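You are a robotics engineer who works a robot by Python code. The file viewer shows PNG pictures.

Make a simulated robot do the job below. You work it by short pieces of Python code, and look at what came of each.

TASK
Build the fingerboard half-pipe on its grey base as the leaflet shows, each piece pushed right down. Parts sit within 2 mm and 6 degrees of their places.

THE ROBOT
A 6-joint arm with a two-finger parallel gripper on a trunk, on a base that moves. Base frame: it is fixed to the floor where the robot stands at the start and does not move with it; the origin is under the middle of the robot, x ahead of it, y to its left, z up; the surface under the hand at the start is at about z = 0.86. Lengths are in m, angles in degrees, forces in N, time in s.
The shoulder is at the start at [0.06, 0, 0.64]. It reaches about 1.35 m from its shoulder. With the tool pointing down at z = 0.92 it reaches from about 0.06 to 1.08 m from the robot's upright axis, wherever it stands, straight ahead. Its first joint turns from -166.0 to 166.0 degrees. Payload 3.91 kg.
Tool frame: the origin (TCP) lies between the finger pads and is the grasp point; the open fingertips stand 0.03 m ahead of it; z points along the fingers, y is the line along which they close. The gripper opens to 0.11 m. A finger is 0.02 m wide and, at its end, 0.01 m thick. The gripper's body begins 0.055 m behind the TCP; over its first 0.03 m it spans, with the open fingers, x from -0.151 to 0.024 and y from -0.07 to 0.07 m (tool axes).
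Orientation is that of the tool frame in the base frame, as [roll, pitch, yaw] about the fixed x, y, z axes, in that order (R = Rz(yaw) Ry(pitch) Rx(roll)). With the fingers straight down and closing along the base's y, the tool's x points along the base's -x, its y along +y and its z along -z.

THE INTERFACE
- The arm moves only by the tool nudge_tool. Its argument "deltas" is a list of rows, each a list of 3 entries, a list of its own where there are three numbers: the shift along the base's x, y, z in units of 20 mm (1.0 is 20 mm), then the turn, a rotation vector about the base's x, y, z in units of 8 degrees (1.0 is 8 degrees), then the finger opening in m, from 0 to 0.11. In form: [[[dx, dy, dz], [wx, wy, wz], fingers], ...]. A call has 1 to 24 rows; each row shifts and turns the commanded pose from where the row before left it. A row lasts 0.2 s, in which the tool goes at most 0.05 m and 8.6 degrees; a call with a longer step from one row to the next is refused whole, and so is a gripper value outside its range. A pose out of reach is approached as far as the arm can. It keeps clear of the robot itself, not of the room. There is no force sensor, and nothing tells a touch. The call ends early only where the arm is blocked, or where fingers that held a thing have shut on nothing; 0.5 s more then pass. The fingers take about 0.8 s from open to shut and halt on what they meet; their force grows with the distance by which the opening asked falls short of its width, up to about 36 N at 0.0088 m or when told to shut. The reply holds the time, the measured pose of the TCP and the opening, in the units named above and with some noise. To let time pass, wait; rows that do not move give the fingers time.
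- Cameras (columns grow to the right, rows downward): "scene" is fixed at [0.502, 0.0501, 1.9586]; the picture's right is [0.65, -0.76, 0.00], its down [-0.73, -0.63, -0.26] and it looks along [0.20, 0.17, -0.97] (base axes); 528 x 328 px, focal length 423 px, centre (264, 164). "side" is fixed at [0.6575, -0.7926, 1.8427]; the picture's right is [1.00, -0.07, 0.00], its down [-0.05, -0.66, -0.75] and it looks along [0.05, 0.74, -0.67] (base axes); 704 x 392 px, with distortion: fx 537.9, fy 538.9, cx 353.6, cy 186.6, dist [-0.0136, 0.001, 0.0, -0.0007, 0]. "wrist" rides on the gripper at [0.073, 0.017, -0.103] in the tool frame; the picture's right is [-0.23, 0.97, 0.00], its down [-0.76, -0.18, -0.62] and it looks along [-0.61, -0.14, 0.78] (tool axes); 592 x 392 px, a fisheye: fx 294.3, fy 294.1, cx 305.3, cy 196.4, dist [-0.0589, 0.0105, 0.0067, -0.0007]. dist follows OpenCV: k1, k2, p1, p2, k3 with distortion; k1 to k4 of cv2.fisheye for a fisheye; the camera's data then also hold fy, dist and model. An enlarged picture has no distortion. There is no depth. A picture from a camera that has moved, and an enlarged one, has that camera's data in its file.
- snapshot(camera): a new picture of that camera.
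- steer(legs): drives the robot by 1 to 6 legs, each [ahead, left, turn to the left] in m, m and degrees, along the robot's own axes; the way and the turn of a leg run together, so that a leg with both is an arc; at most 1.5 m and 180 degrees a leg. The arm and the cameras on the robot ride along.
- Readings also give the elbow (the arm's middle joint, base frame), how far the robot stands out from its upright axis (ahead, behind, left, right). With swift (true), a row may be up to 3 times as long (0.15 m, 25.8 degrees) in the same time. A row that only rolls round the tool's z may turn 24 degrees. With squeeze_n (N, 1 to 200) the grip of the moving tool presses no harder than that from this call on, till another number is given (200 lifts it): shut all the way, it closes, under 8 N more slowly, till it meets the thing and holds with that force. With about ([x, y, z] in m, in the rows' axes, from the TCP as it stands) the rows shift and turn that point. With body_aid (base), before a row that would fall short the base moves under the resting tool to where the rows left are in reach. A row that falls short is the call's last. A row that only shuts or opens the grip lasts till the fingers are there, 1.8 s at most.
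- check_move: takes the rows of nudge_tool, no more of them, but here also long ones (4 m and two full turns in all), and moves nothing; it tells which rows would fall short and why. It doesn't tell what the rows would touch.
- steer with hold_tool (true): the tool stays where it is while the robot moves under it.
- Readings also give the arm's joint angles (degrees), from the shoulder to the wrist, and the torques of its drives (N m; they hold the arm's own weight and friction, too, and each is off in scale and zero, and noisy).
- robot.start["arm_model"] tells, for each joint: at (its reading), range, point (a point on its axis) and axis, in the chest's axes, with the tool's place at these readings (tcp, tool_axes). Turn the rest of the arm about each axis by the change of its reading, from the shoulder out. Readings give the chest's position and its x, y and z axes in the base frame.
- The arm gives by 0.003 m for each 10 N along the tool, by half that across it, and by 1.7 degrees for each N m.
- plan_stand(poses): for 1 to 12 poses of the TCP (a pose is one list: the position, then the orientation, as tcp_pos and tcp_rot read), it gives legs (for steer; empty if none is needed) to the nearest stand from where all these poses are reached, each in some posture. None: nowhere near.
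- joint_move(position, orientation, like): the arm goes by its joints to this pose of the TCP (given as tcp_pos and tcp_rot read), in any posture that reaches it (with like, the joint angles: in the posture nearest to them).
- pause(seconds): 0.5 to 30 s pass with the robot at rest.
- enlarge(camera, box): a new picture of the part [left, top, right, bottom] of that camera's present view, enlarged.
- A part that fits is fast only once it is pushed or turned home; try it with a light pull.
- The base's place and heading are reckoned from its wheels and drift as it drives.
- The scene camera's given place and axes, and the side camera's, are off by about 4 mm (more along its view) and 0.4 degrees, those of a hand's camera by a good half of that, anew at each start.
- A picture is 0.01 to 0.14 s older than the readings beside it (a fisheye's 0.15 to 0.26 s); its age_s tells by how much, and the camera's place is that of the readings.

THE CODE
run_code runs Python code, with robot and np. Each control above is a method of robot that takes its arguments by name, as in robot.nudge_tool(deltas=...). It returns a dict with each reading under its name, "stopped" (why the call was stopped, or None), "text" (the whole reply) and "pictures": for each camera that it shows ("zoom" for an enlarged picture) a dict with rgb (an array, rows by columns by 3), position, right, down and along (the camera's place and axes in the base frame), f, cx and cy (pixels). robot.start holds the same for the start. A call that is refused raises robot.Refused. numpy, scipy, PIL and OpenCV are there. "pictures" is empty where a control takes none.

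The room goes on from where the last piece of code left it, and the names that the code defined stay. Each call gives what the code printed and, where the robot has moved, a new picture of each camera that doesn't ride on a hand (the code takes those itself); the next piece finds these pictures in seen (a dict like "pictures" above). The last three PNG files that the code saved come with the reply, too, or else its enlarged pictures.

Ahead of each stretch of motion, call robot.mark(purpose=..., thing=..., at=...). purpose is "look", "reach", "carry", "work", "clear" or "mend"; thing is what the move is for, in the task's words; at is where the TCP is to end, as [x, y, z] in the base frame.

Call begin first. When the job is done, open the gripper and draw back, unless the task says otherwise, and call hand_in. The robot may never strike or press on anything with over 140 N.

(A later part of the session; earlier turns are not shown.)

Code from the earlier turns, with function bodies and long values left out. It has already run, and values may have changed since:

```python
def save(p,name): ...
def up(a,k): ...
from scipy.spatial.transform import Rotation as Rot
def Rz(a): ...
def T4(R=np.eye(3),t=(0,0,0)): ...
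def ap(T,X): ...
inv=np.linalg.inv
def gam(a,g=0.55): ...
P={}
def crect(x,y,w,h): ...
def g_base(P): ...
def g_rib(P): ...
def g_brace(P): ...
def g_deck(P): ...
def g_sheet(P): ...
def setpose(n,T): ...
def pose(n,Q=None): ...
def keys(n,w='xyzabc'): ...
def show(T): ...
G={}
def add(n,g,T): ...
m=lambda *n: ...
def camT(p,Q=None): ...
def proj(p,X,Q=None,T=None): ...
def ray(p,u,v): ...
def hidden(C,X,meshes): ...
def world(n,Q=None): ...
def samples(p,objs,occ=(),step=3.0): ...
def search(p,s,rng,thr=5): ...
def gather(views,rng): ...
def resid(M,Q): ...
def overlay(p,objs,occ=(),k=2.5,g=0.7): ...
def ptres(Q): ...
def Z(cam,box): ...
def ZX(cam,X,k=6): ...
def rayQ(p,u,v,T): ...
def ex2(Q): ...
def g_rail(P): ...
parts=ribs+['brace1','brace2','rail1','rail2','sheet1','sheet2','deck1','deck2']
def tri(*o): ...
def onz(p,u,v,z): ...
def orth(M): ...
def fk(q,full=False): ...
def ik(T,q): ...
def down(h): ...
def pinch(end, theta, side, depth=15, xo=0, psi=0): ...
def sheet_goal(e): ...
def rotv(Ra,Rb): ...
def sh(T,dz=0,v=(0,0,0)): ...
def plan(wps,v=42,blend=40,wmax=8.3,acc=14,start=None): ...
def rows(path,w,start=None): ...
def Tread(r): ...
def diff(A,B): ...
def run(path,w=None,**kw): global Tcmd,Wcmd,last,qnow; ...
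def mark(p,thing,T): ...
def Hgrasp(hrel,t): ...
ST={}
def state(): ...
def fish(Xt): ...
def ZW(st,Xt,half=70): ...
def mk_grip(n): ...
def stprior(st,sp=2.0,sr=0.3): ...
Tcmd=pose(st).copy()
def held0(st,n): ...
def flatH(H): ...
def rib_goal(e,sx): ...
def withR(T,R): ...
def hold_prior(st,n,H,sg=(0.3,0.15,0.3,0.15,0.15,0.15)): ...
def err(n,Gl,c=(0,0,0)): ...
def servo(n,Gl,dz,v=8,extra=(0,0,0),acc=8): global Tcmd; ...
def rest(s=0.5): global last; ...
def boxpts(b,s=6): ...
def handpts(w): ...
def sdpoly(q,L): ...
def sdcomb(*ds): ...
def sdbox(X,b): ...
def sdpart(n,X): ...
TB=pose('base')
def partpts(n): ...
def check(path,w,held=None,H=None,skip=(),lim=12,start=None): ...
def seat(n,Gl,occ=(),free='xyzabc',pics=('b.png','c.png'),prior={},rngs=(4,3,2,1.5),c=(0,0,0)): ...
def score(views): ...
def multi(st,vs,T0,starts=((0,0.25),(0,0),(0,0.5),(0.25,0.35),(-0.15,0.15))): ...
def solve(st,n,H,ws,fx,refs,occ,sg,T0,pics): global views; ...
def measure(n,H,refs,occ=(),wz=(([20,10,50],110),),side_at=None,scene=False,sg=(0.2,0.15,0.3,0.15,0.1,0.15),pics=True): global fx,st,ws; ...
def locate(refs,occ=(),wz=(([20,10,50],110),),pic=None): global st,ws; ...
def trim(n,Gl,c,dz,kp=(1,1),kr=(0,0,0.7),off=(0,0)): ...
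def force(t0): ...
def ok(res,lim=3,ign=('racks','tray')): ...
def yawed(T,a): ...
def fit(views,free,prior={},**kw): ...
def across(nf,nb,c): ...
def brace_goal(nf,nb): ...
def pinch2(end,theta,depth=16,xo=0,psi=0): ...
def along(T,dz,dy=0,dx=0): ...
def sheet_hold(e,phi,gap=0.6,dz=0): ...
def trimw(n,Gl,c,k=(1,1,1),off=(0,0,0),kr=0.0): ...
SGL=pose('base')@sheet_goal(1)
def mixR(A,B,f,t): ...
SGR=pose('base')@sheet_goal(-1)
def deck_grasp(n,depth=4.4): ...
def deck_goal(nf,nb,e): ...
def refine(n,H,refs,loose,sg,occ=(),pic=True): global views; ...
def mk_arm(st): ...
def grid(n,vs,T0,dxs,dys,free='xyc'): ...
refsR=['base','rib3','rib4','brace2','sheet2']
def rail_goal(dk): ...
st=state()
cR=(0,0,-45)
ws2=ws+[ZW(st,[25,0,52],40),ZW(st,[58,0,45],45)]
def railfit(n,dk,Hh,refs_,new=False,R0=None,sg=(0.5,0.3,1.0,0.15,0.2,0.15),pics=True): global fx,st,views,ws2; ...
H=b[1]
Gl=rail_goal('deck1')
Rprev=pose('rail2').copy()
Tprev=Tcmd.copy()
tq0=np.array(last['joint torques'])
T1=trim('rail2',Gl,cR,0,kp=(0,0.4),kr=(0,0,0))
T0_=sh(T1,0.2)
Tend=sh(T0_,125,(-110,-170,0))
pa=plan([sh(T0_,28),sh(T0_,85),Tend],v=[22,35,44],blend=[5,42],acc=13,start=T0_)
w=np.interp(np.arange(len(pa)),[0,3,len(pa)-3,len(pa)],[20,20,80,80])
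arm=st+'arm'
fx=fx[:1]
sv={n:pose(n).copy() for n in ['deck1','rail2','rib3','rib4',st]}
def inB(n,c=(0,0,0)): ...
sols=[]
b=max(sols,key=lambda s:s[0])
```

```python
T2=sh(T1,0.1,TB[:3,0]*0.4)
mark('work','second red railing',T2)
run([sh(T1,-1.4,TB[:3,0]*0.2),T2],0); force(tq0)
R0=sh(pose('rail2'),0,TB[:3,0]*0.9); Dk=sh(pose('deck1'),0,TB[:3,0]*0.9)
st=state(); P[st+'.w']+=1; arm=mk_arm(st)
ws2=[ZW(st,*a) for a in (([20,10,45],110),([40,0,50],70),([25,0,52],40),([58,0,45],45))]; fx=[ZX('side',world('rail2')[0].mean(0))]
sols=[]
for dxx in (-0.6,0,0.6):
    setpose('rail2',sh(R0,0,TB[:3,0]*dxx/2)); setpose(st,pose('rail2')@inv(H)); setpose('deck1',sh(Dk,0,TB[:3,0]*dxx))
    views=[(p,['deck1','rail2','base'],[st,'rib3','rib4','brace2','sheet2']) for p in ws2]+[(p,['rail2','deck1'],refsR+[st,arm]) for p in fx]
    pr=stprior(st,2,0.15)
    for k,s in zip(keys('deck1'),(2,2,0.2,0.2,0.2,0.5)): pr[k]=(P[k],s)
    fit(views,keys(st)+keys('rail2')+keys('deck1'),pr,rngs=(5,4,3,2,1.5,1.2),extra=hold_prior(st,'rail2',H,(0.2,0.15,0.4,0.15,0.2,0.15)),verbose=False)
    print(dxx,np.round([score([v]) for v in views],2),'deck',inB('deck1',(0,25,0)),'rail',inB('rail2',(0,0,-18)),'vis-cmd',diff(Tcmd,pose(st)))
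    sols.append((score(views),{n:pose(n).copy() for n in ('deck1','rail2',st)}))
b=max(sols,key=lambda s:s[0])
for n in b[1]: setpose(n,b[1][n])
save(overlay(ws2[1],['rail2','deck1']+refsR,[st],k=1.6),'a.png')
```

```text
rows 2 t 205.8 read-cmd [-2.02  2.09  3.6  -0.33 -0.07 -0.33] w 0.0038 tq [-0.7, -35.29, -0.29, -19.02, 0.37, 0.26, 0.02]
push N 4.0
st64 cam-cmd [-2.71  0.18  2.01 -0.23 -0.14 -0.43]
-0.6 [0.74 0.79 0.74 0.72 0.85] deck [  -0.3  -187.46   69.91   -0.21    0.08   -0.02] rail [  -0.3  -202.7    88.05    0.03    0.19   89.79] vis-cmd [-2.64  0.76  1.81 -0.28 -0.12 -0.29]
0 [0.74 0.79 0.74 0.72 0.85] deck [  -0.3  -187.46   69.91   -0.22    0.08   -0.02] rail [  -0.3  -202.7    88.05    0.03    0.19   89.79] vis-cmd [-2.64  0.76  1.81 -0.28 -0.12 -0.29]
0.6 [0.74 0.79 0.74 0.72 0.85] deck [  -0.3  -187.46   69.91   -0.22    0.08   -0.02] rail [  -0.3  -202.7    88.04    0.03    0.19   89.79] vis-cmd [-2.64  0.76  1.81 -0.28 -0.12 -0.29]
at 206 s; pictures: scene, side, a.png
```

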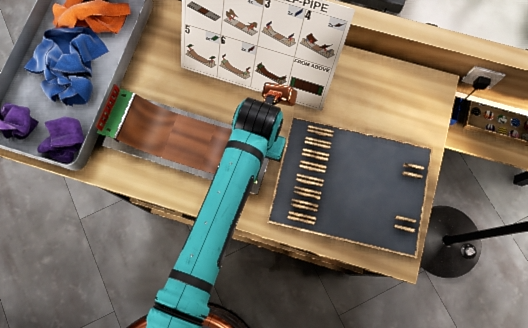

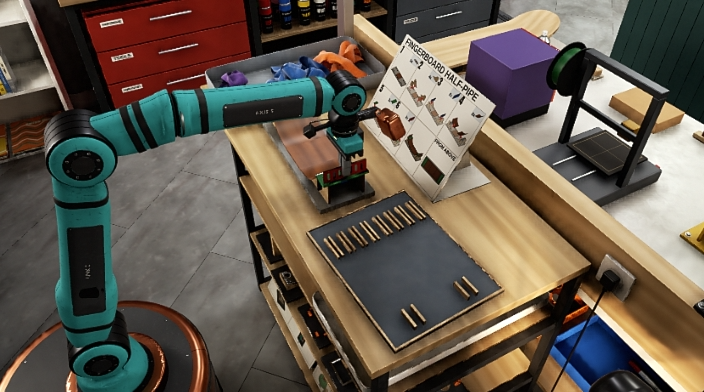

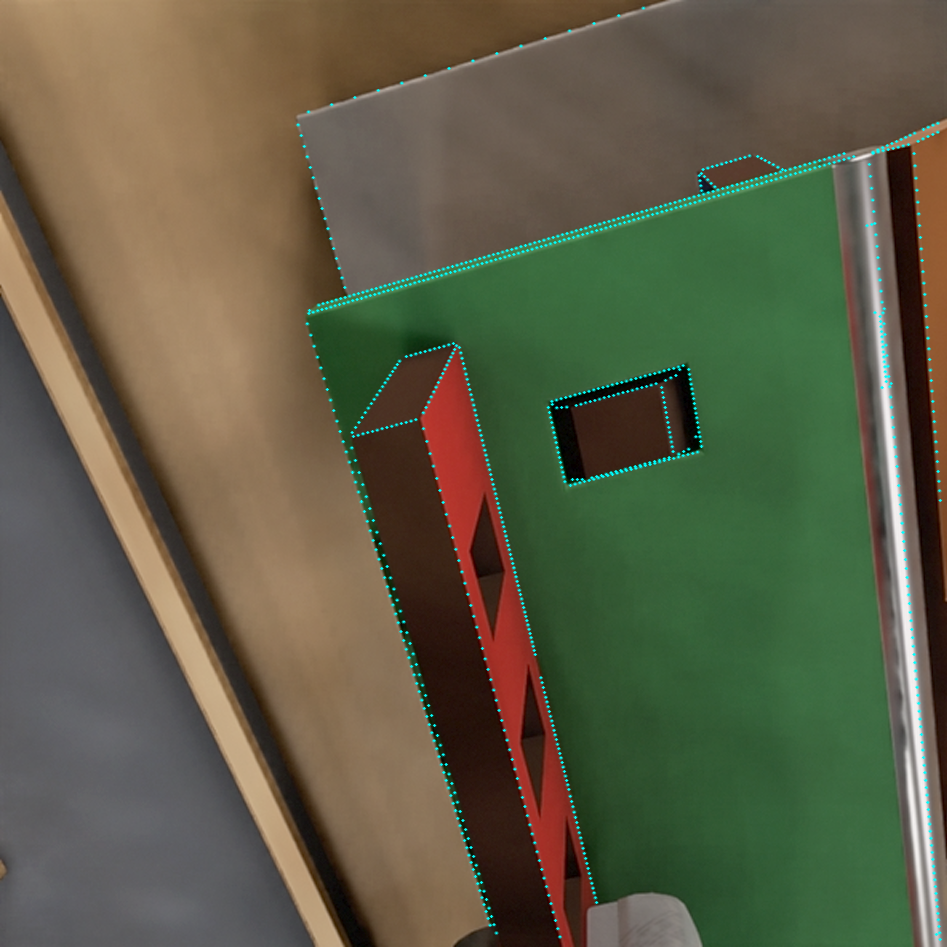

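```python
Tend=sh(T2,190,(-45,-15,0))
pa=plan([sh(T2,28),sh(T2,80),Tend],v=[22,35,44],blend=[5,40],acc=13,start=T2)
w=np.interp(np.arange(len(pa)),[0,2,len(pa)-2,len(pa)],[22,22,80,80])
res=check(pa,w,lim=20,start=T2); ok(res,3)
mark('clear','second red railing',Tend)
run([T2],22); assert last['width']>0.018
run(list(pa),w)
st=state(); P[st+'.w']+=1; arm=mk_arm(st)
print(parts)
save(up(Z('side',[235,75,405,220])['rgb'],2.2),'a.png')
save(up(Z('scene',[85,70,290,205])['rgb'],2.2),'b.png')
save(up(ST[st]['full']['rgb'],2),'c.png')
```

```text
9 rows; joints [-21.   7.   0.  71.  -0.  83.  -3.] [-21.  10.   0.  87.  -0. 102.  -2.]
   ('fingers', 'rail2') {0: 6.8, 1: 6.8, 2: 9.9}
   ('fingers', 'deck1') {0: 12.2}
rows 1 t 206.4 read-cmd [-1.92  0.79  1.4   0.18  0.26  0.17] w 0.022 tq [0.0, -38.92, -0.03, -20.24, 0.51, 0.36, -0.09]
rows 9 t 208.9 read-cmd [-1.62  1.49  3.4   0.13  0.13  0.17] w 0.0797 tq [0.33, -34.67, -0.11, -18.77, 0.41, 0.21, -0.04]
st65 cam-cmd [-0.78  1.86  1.93 -0.04  0.1   0.14]
['rib1', 'rib2', 'rib3', 'rib4', 'brace1', 'brace2', 'rail1', 'rail2', 'sheet1', 'sheet2', 'deck1', 'deck2']
at 209 s; pictures: scene, side, a.png, b.png, c.png
```

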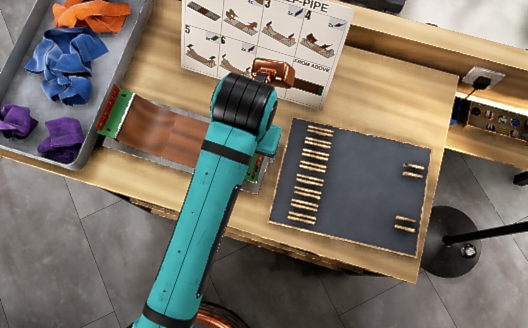

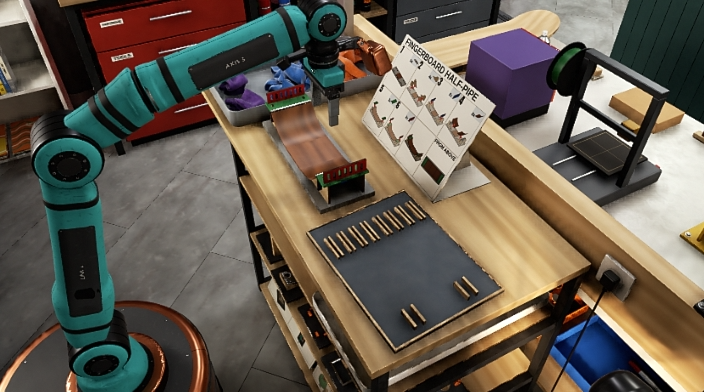

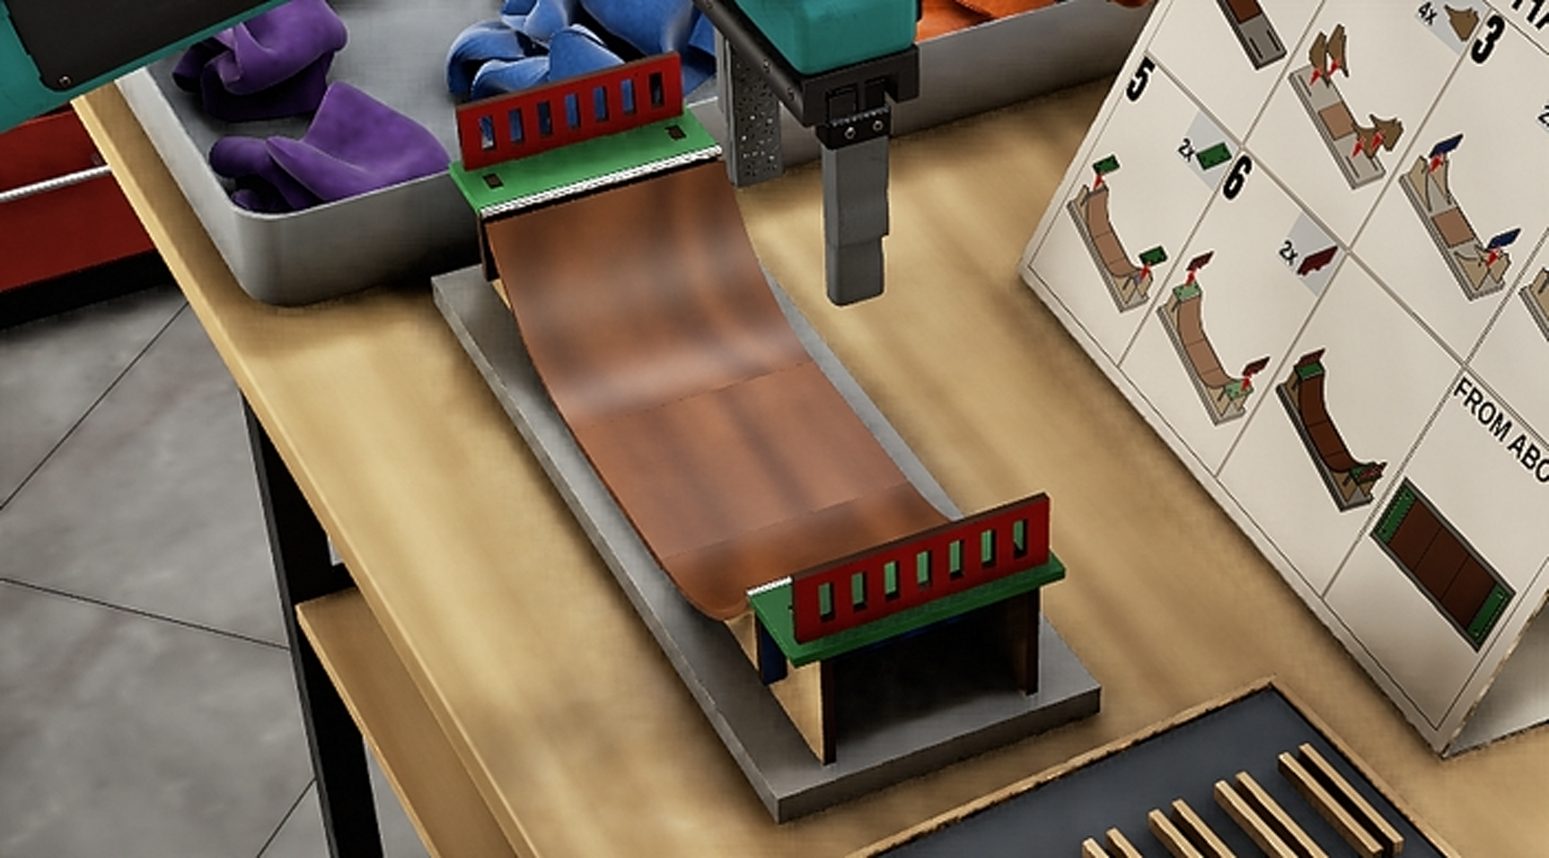

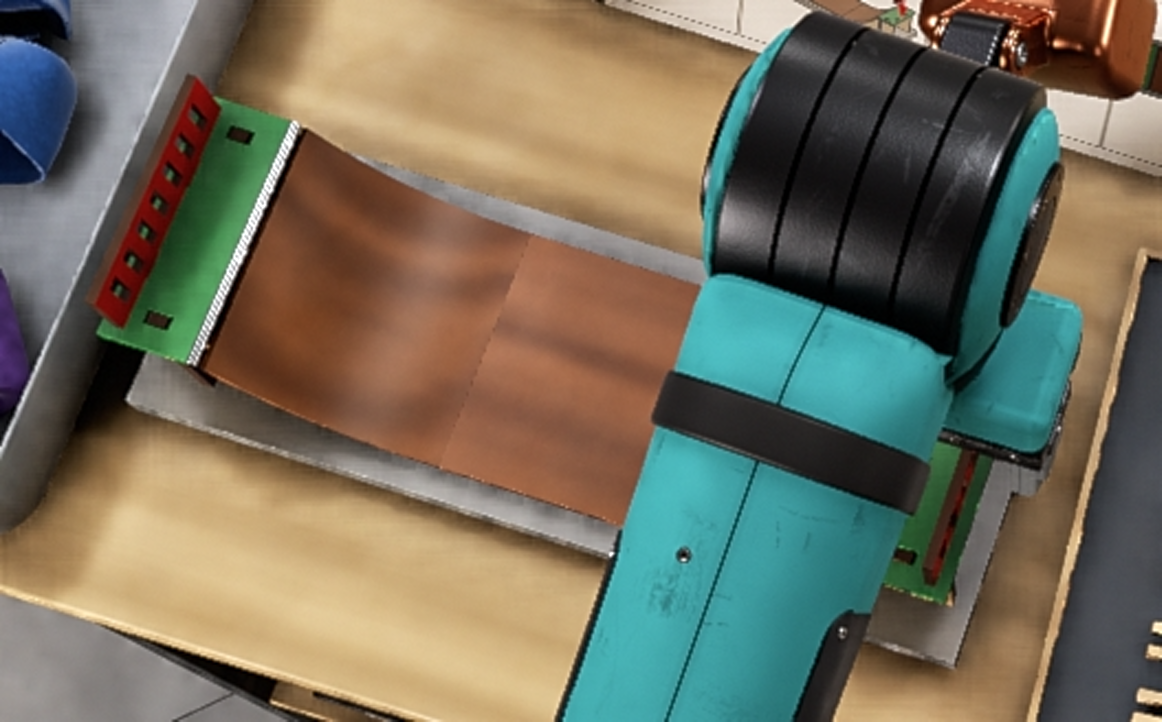

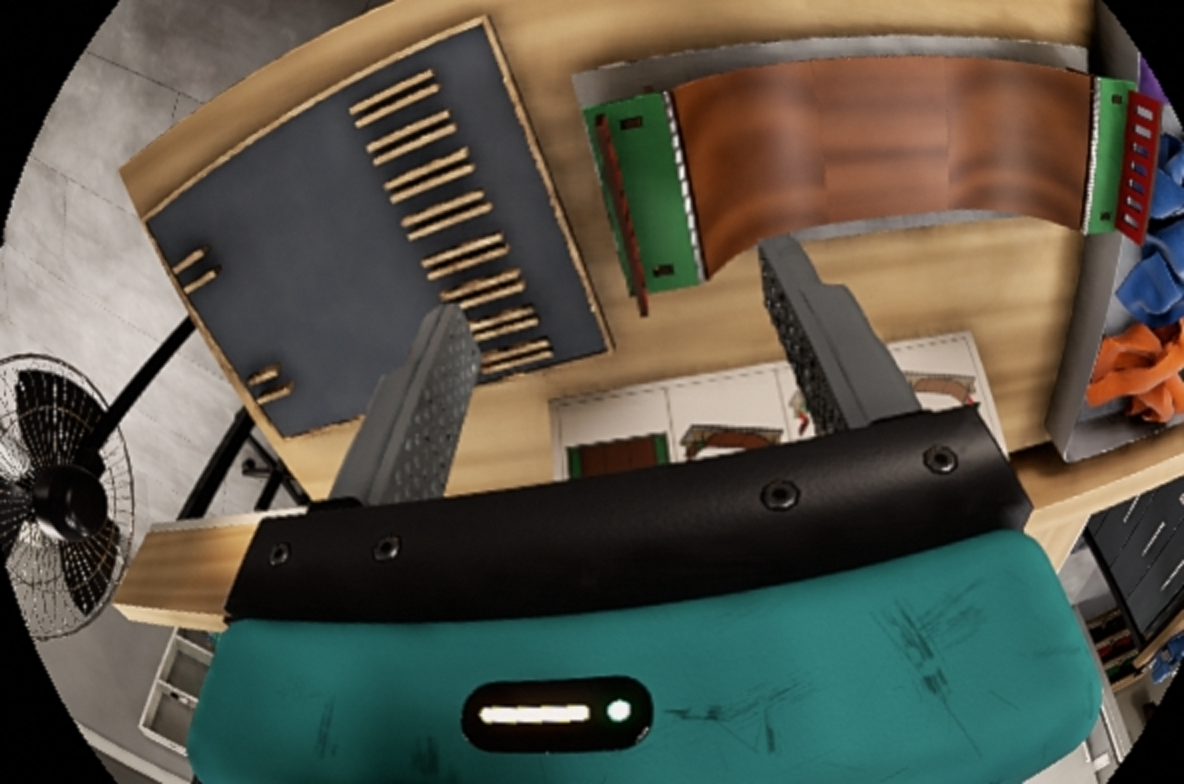

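```python
allp=['base']+parts
sv={n:pose(n).copy() for n in allp}
fxs=[ZX(cam,ap(TB,[0,y,z])) for cam in('side','scene') for y,z in((175,55),(80,15),(-80,15),(-180,50))]
def ZWb(box):
    p=Z('wrist',box); p['st']=st; p['step']=5; p['rs']=2; return p
wsF=[ZWb([270,20,410,160]),ZWb([280,25,350,95]),ZWb([380,10,520,150])]
setpose(st,sh(Tcmd,1.8,(-2,0.7,0)))
fit([(p,allp,[st]) for p in wsF],keys(st),stprior(st,2,0.3),rngs=(8,5,3,2,1.5,1.2))
print('vis-cmd',diff(Tcmd,pose(st)))
goals={'sheet1':SGL,'sheet2':SGR,'brace1':TB@T4(Rz(-90),[0,172,64]),'brace2':TB@T4(Rz(90),[0,-172,64]),
 'deck2':TB@T4(Rz(180),[0,212.7,70]),'deck1':TB@T4(Rz(0),[0,-212.7,70]),'rail1':TB@T4(Rz(90),[0,203.2,106]),'rail2':TB@T4(Rz(90),[0,-203.2,106])}
for n,(e_,sx) in {'rib1':(1,1),'rib2':(1,-1),'rib3':(-1,-1),'rib4':(-1,1)}.items():
    goals[n]=min([rib_goal(e_,s) for s in(1,-1)],key=lambda g:np.linalg.norm(g[:3,3]-pose(n)[:3,3]))
goals['base']=TB
for n in allp:
    oc=[o for o in allp if o!=n]
    vs=[(p,[n],oc+[st,arm]) for p in fxs]+[(p,[n],oc+[st]) for p in wsF]
    pr={k:(P[k],s) for k,s in zip(keys(n),(1.5,1.5,1.0,0.7,0.7,0.7))}
    sd=fit(vs,keys(n),pr,rngs=(3,2,1.5),verbose=False)
    V=G[n](P).V; c=(V.min(0)+V.max(0))/2; D=inv(goals[n])@pose(n)
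    print(n.ljust(7),'centre',np.round(ap(D,c)-c,2),'rot',np.round(Rot.from_matrix(D[:3,:3]).as_rotvec(degrees=True),2),'worst corner',round(float(np.linalg.norm(ap(D,V)-V,axis=1).max()),2),'moved',round(float(np.linalg.norm(ap(pose(n),c)-ap(sv[n],c))),2))
save(overlay(fxs[0],allp,[st,arm],k=1.8),'a.png'); save(overlay(fxs[3],allp,[st,arm],k=1.8),'b.png'); save(overlay(wsF[0],allp,[st],k=1.8),'c.png')
```

```text
n 2561 med |r| px 0.228
vis-cmd [-1.73  1.4   2.47 -0.15  0.16  0.2 ]
base    centre [-0.01  0.02 -0.09] rot [ 0.    0.01 -0.  ] worst corner 0.12 moved 0.09
rib1    centre [-0.33 -1.2  -1.51] rot [-0.27  0.04  0.18] worst corner 2.33 moved 1.54
rib2    centre [-0.68 -1.47 -1.92] rot [-0.04 -0.    0.05] worst corner 2.58 moved 2.1
rib3    centre [-0.01 -0.27  0.08] rot [0.02 0.08 0.03] worst corner 0.31 moved 0.14
rib4    centre [-0.96 -0.1   0.05] rot [ 0.14 -0.07  0.78] worst corner 1.85 moved 0.72
brace1  centre [-0.41  0.25 -0.  ] rot [0.13 0.15 0.05] worst corner 0.62 moved 0.48
brace2  centre [ 0.05 -0.17 -0.35] rot [0.07 0.18 0.01] worst corner 0.5 moved 0.08
rail1   centre [ 0.43 -0.48  0.17] rot [-0.02 -0.17 -0.28] worst corner 0.93 moved 0.14
rail2   centre [ 0.23  0.32 -0.07] rot [0.02 0.04 0.03] worst corner 0.43 moved 0.28
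sheet1  centre [ 0.1  -0.31 -0.16] rot [-0.41  0.24  0.01] worst corner 0.92 moved 0.23
sheet2  centre [ 0.36  0.33 -0.05] rot [0.2  0.07 0.04] worst corner 0.64 moved 0.28
deck1   centre [-0.31  0.4  -0.09] rot [ 0.29 -0.03  0.04] worst corner 0.57 moved 0.17
deck2   centre [ 0.02 -0.05  0.06] rot [-0.19 -0.07 -0.26] worst corner 0.42 moved 0.11
at 209 s; pictures: a.png, b.png, c.png
```

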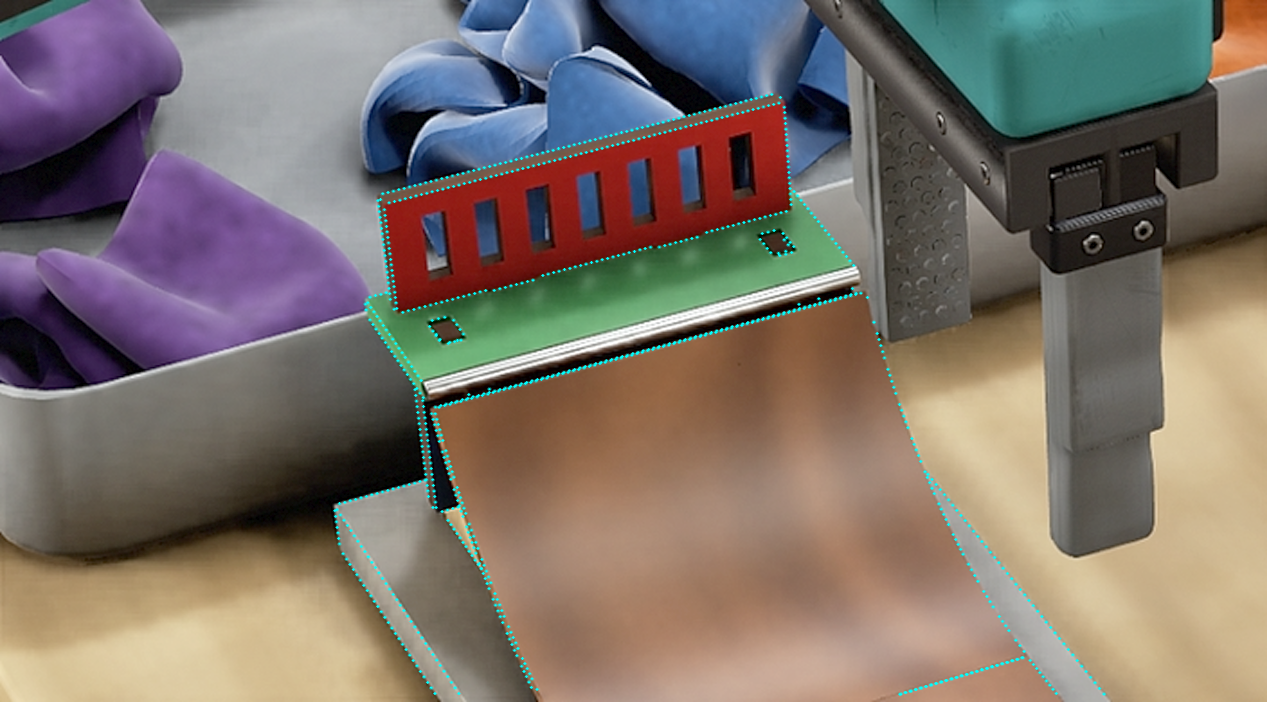

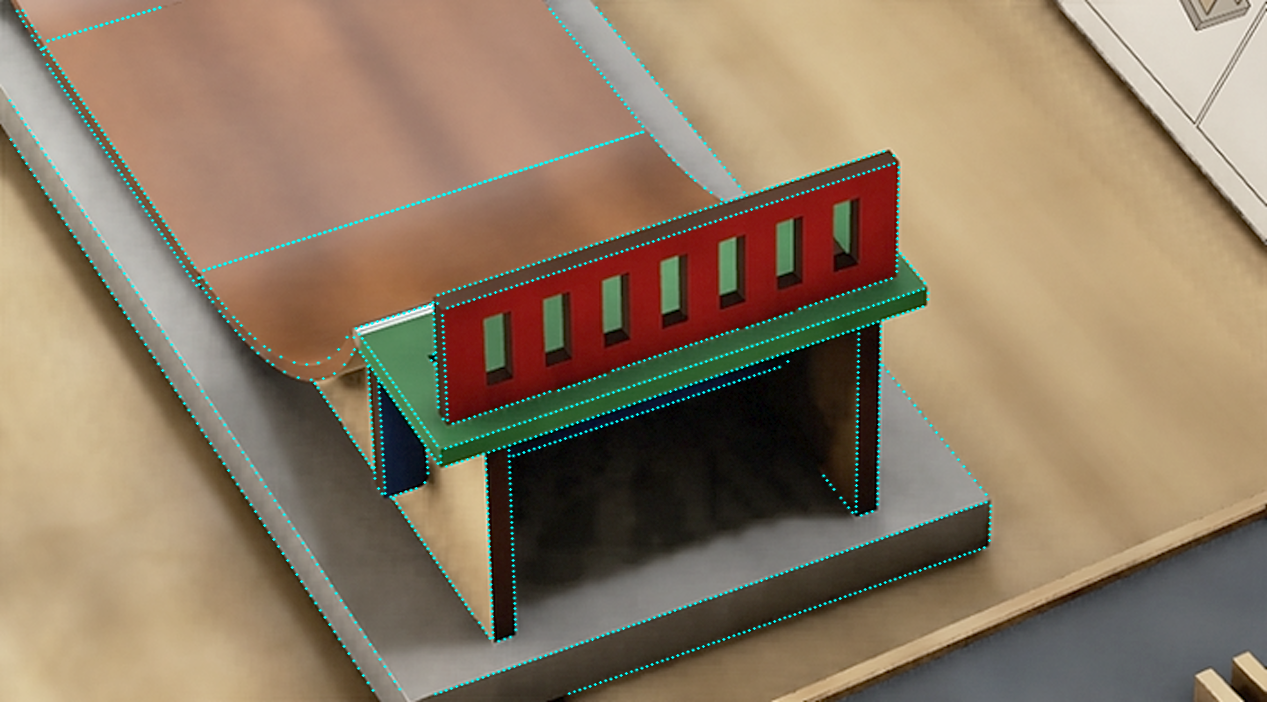

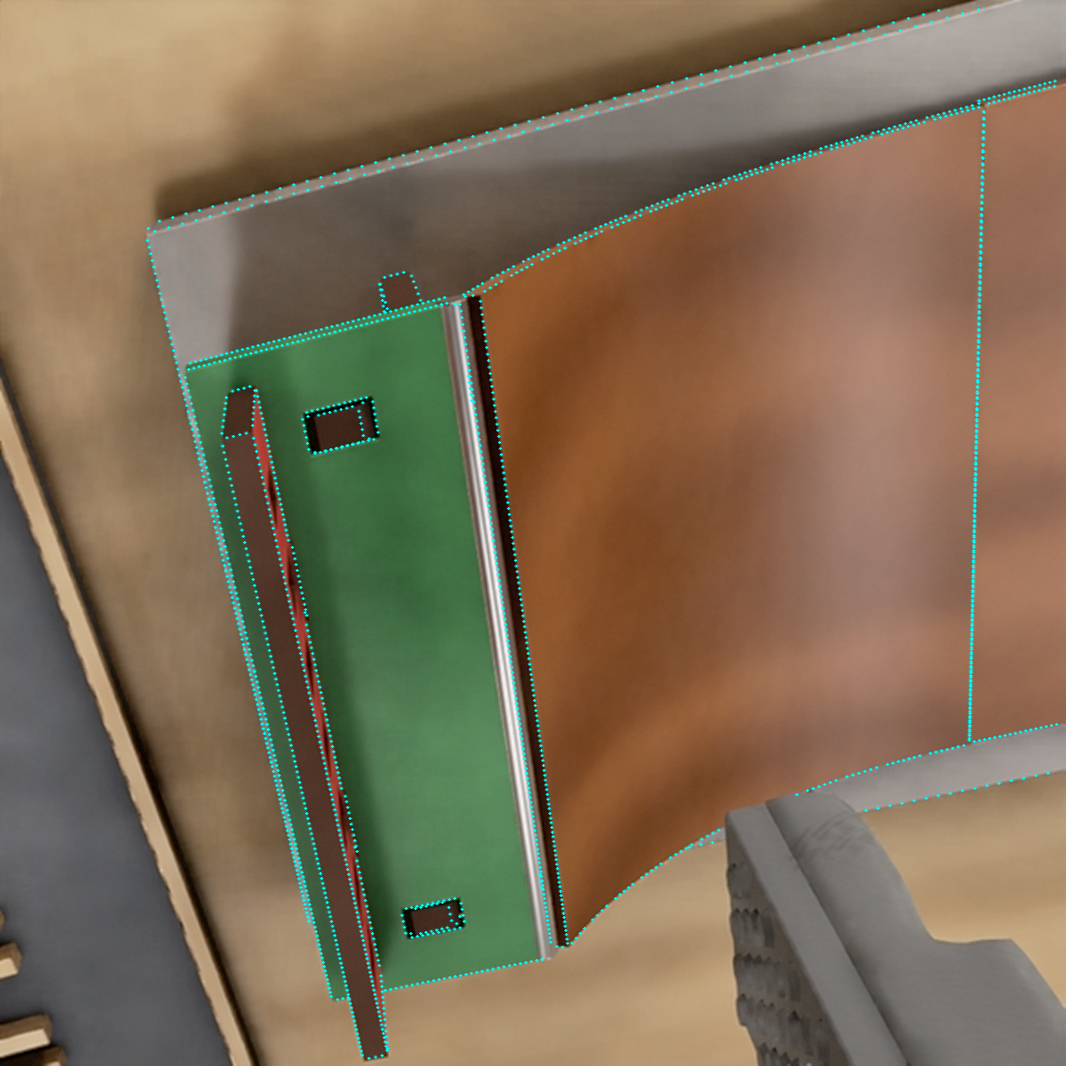

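```python
for n in ('rib1','rib2','rib4'):
    setpose(n,sv[n])
for n in ('rib1','rib2','rib4'):
    oc=[o for o in allp if o!=n]; V=G[n](P).V; c=(V.min(0)+V.max(0))/2
    D=inv(goals[n])@pose(n); print(n,'earlier, in open view',np.round(ap(D,c)-c,2),np.round(Rot.from_matrix(D[:3,:3]).as_rotvec(degrees=True),2))
    vs=[(p,[n],oc+[st,arm]) for p in fxs]+[(p,[n],oc+[st]) for p in wsF]
    pr={k:(P[k],s) for k,s in zip(keys(n,'xy'),(1.5,1.5))}
    fit(vs,keys(n,'xy'),pr,rngs=(3,2,1.5))
    D=inv(goals[n])@pose(n); print(n,'now',np.round(ap(D,c)-c,2),'worst corner',round(float(np.linalg.norm(ap(D,V)-V,axis=1).max()),2))
save(gam(up(fxs[4]['rgb'],2.4),0.7),'a.png'); save(overlay(fxs[4],allp,[st,arm],k=2.4),'b.png')
```

```text
rib1 earlier, in open view [-0.14 -0.65 -0.08] [0.   0.09 0.19]
n 20 med |r| px 0.131
rib1 now [ 0.31 -0.65 -0.08] worst corner 0.89
rib2 earlier, in open view [-0.32 -0.56 -0.07] [ 0.01  0.01 -0.08]
n 42 med |r| px 0.301
rib2 now [-0.33 -0.75 -0.07] worst corner 0.86
rib4 earlier, in open view [-0.25 -0.21  0.06] [0.11 0.03 0.18]
n 159 med |r| px 0.119
rib4 now [-0.28 -0.11  0.06] worst corner 0.54
at 209 s; pictures: a.png, b.png
```

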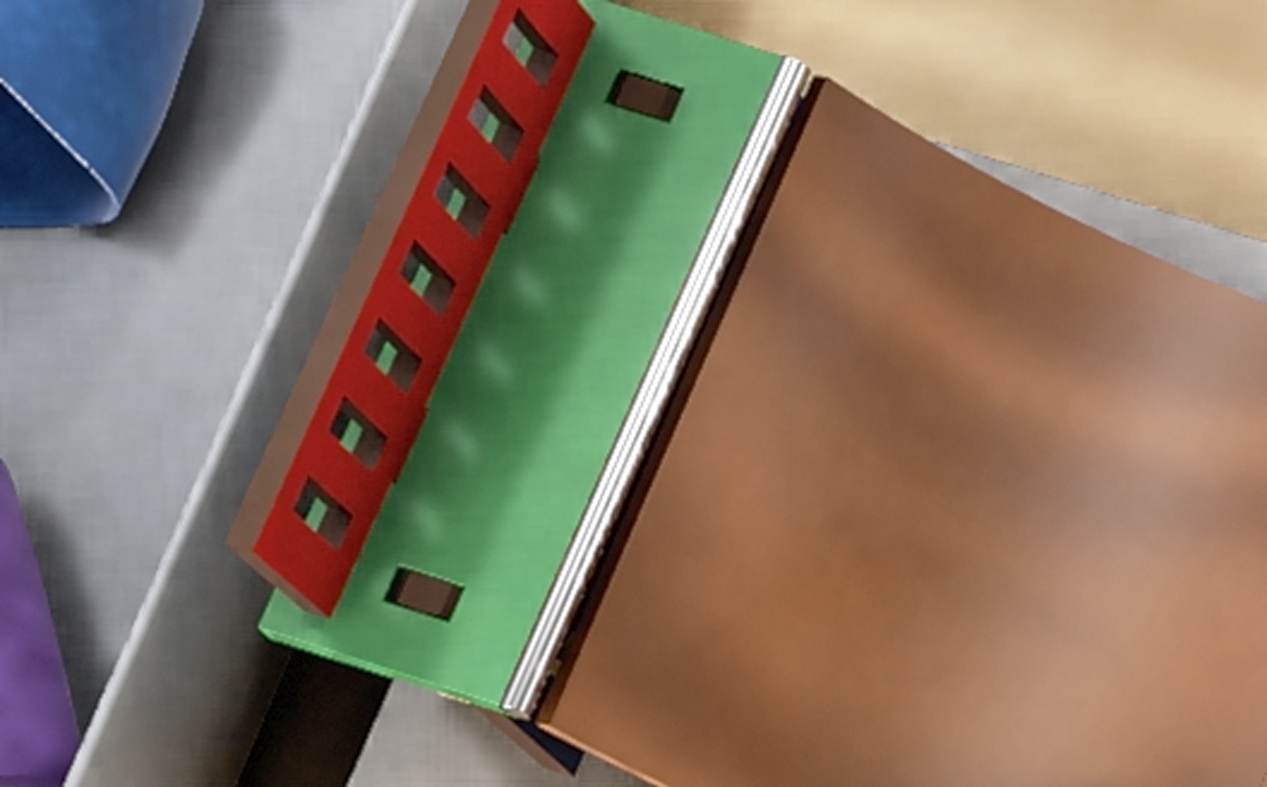

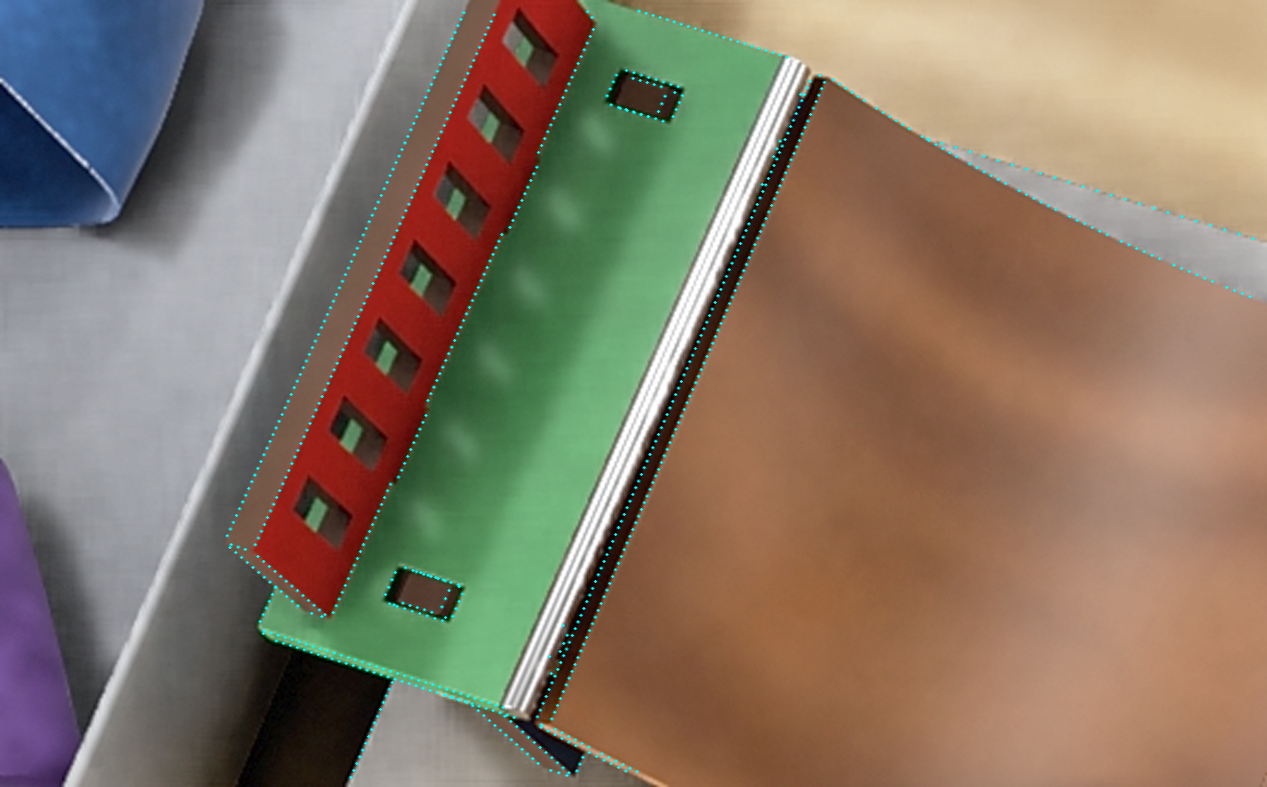

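Request:
hand_in()

```text
Handed in.
```

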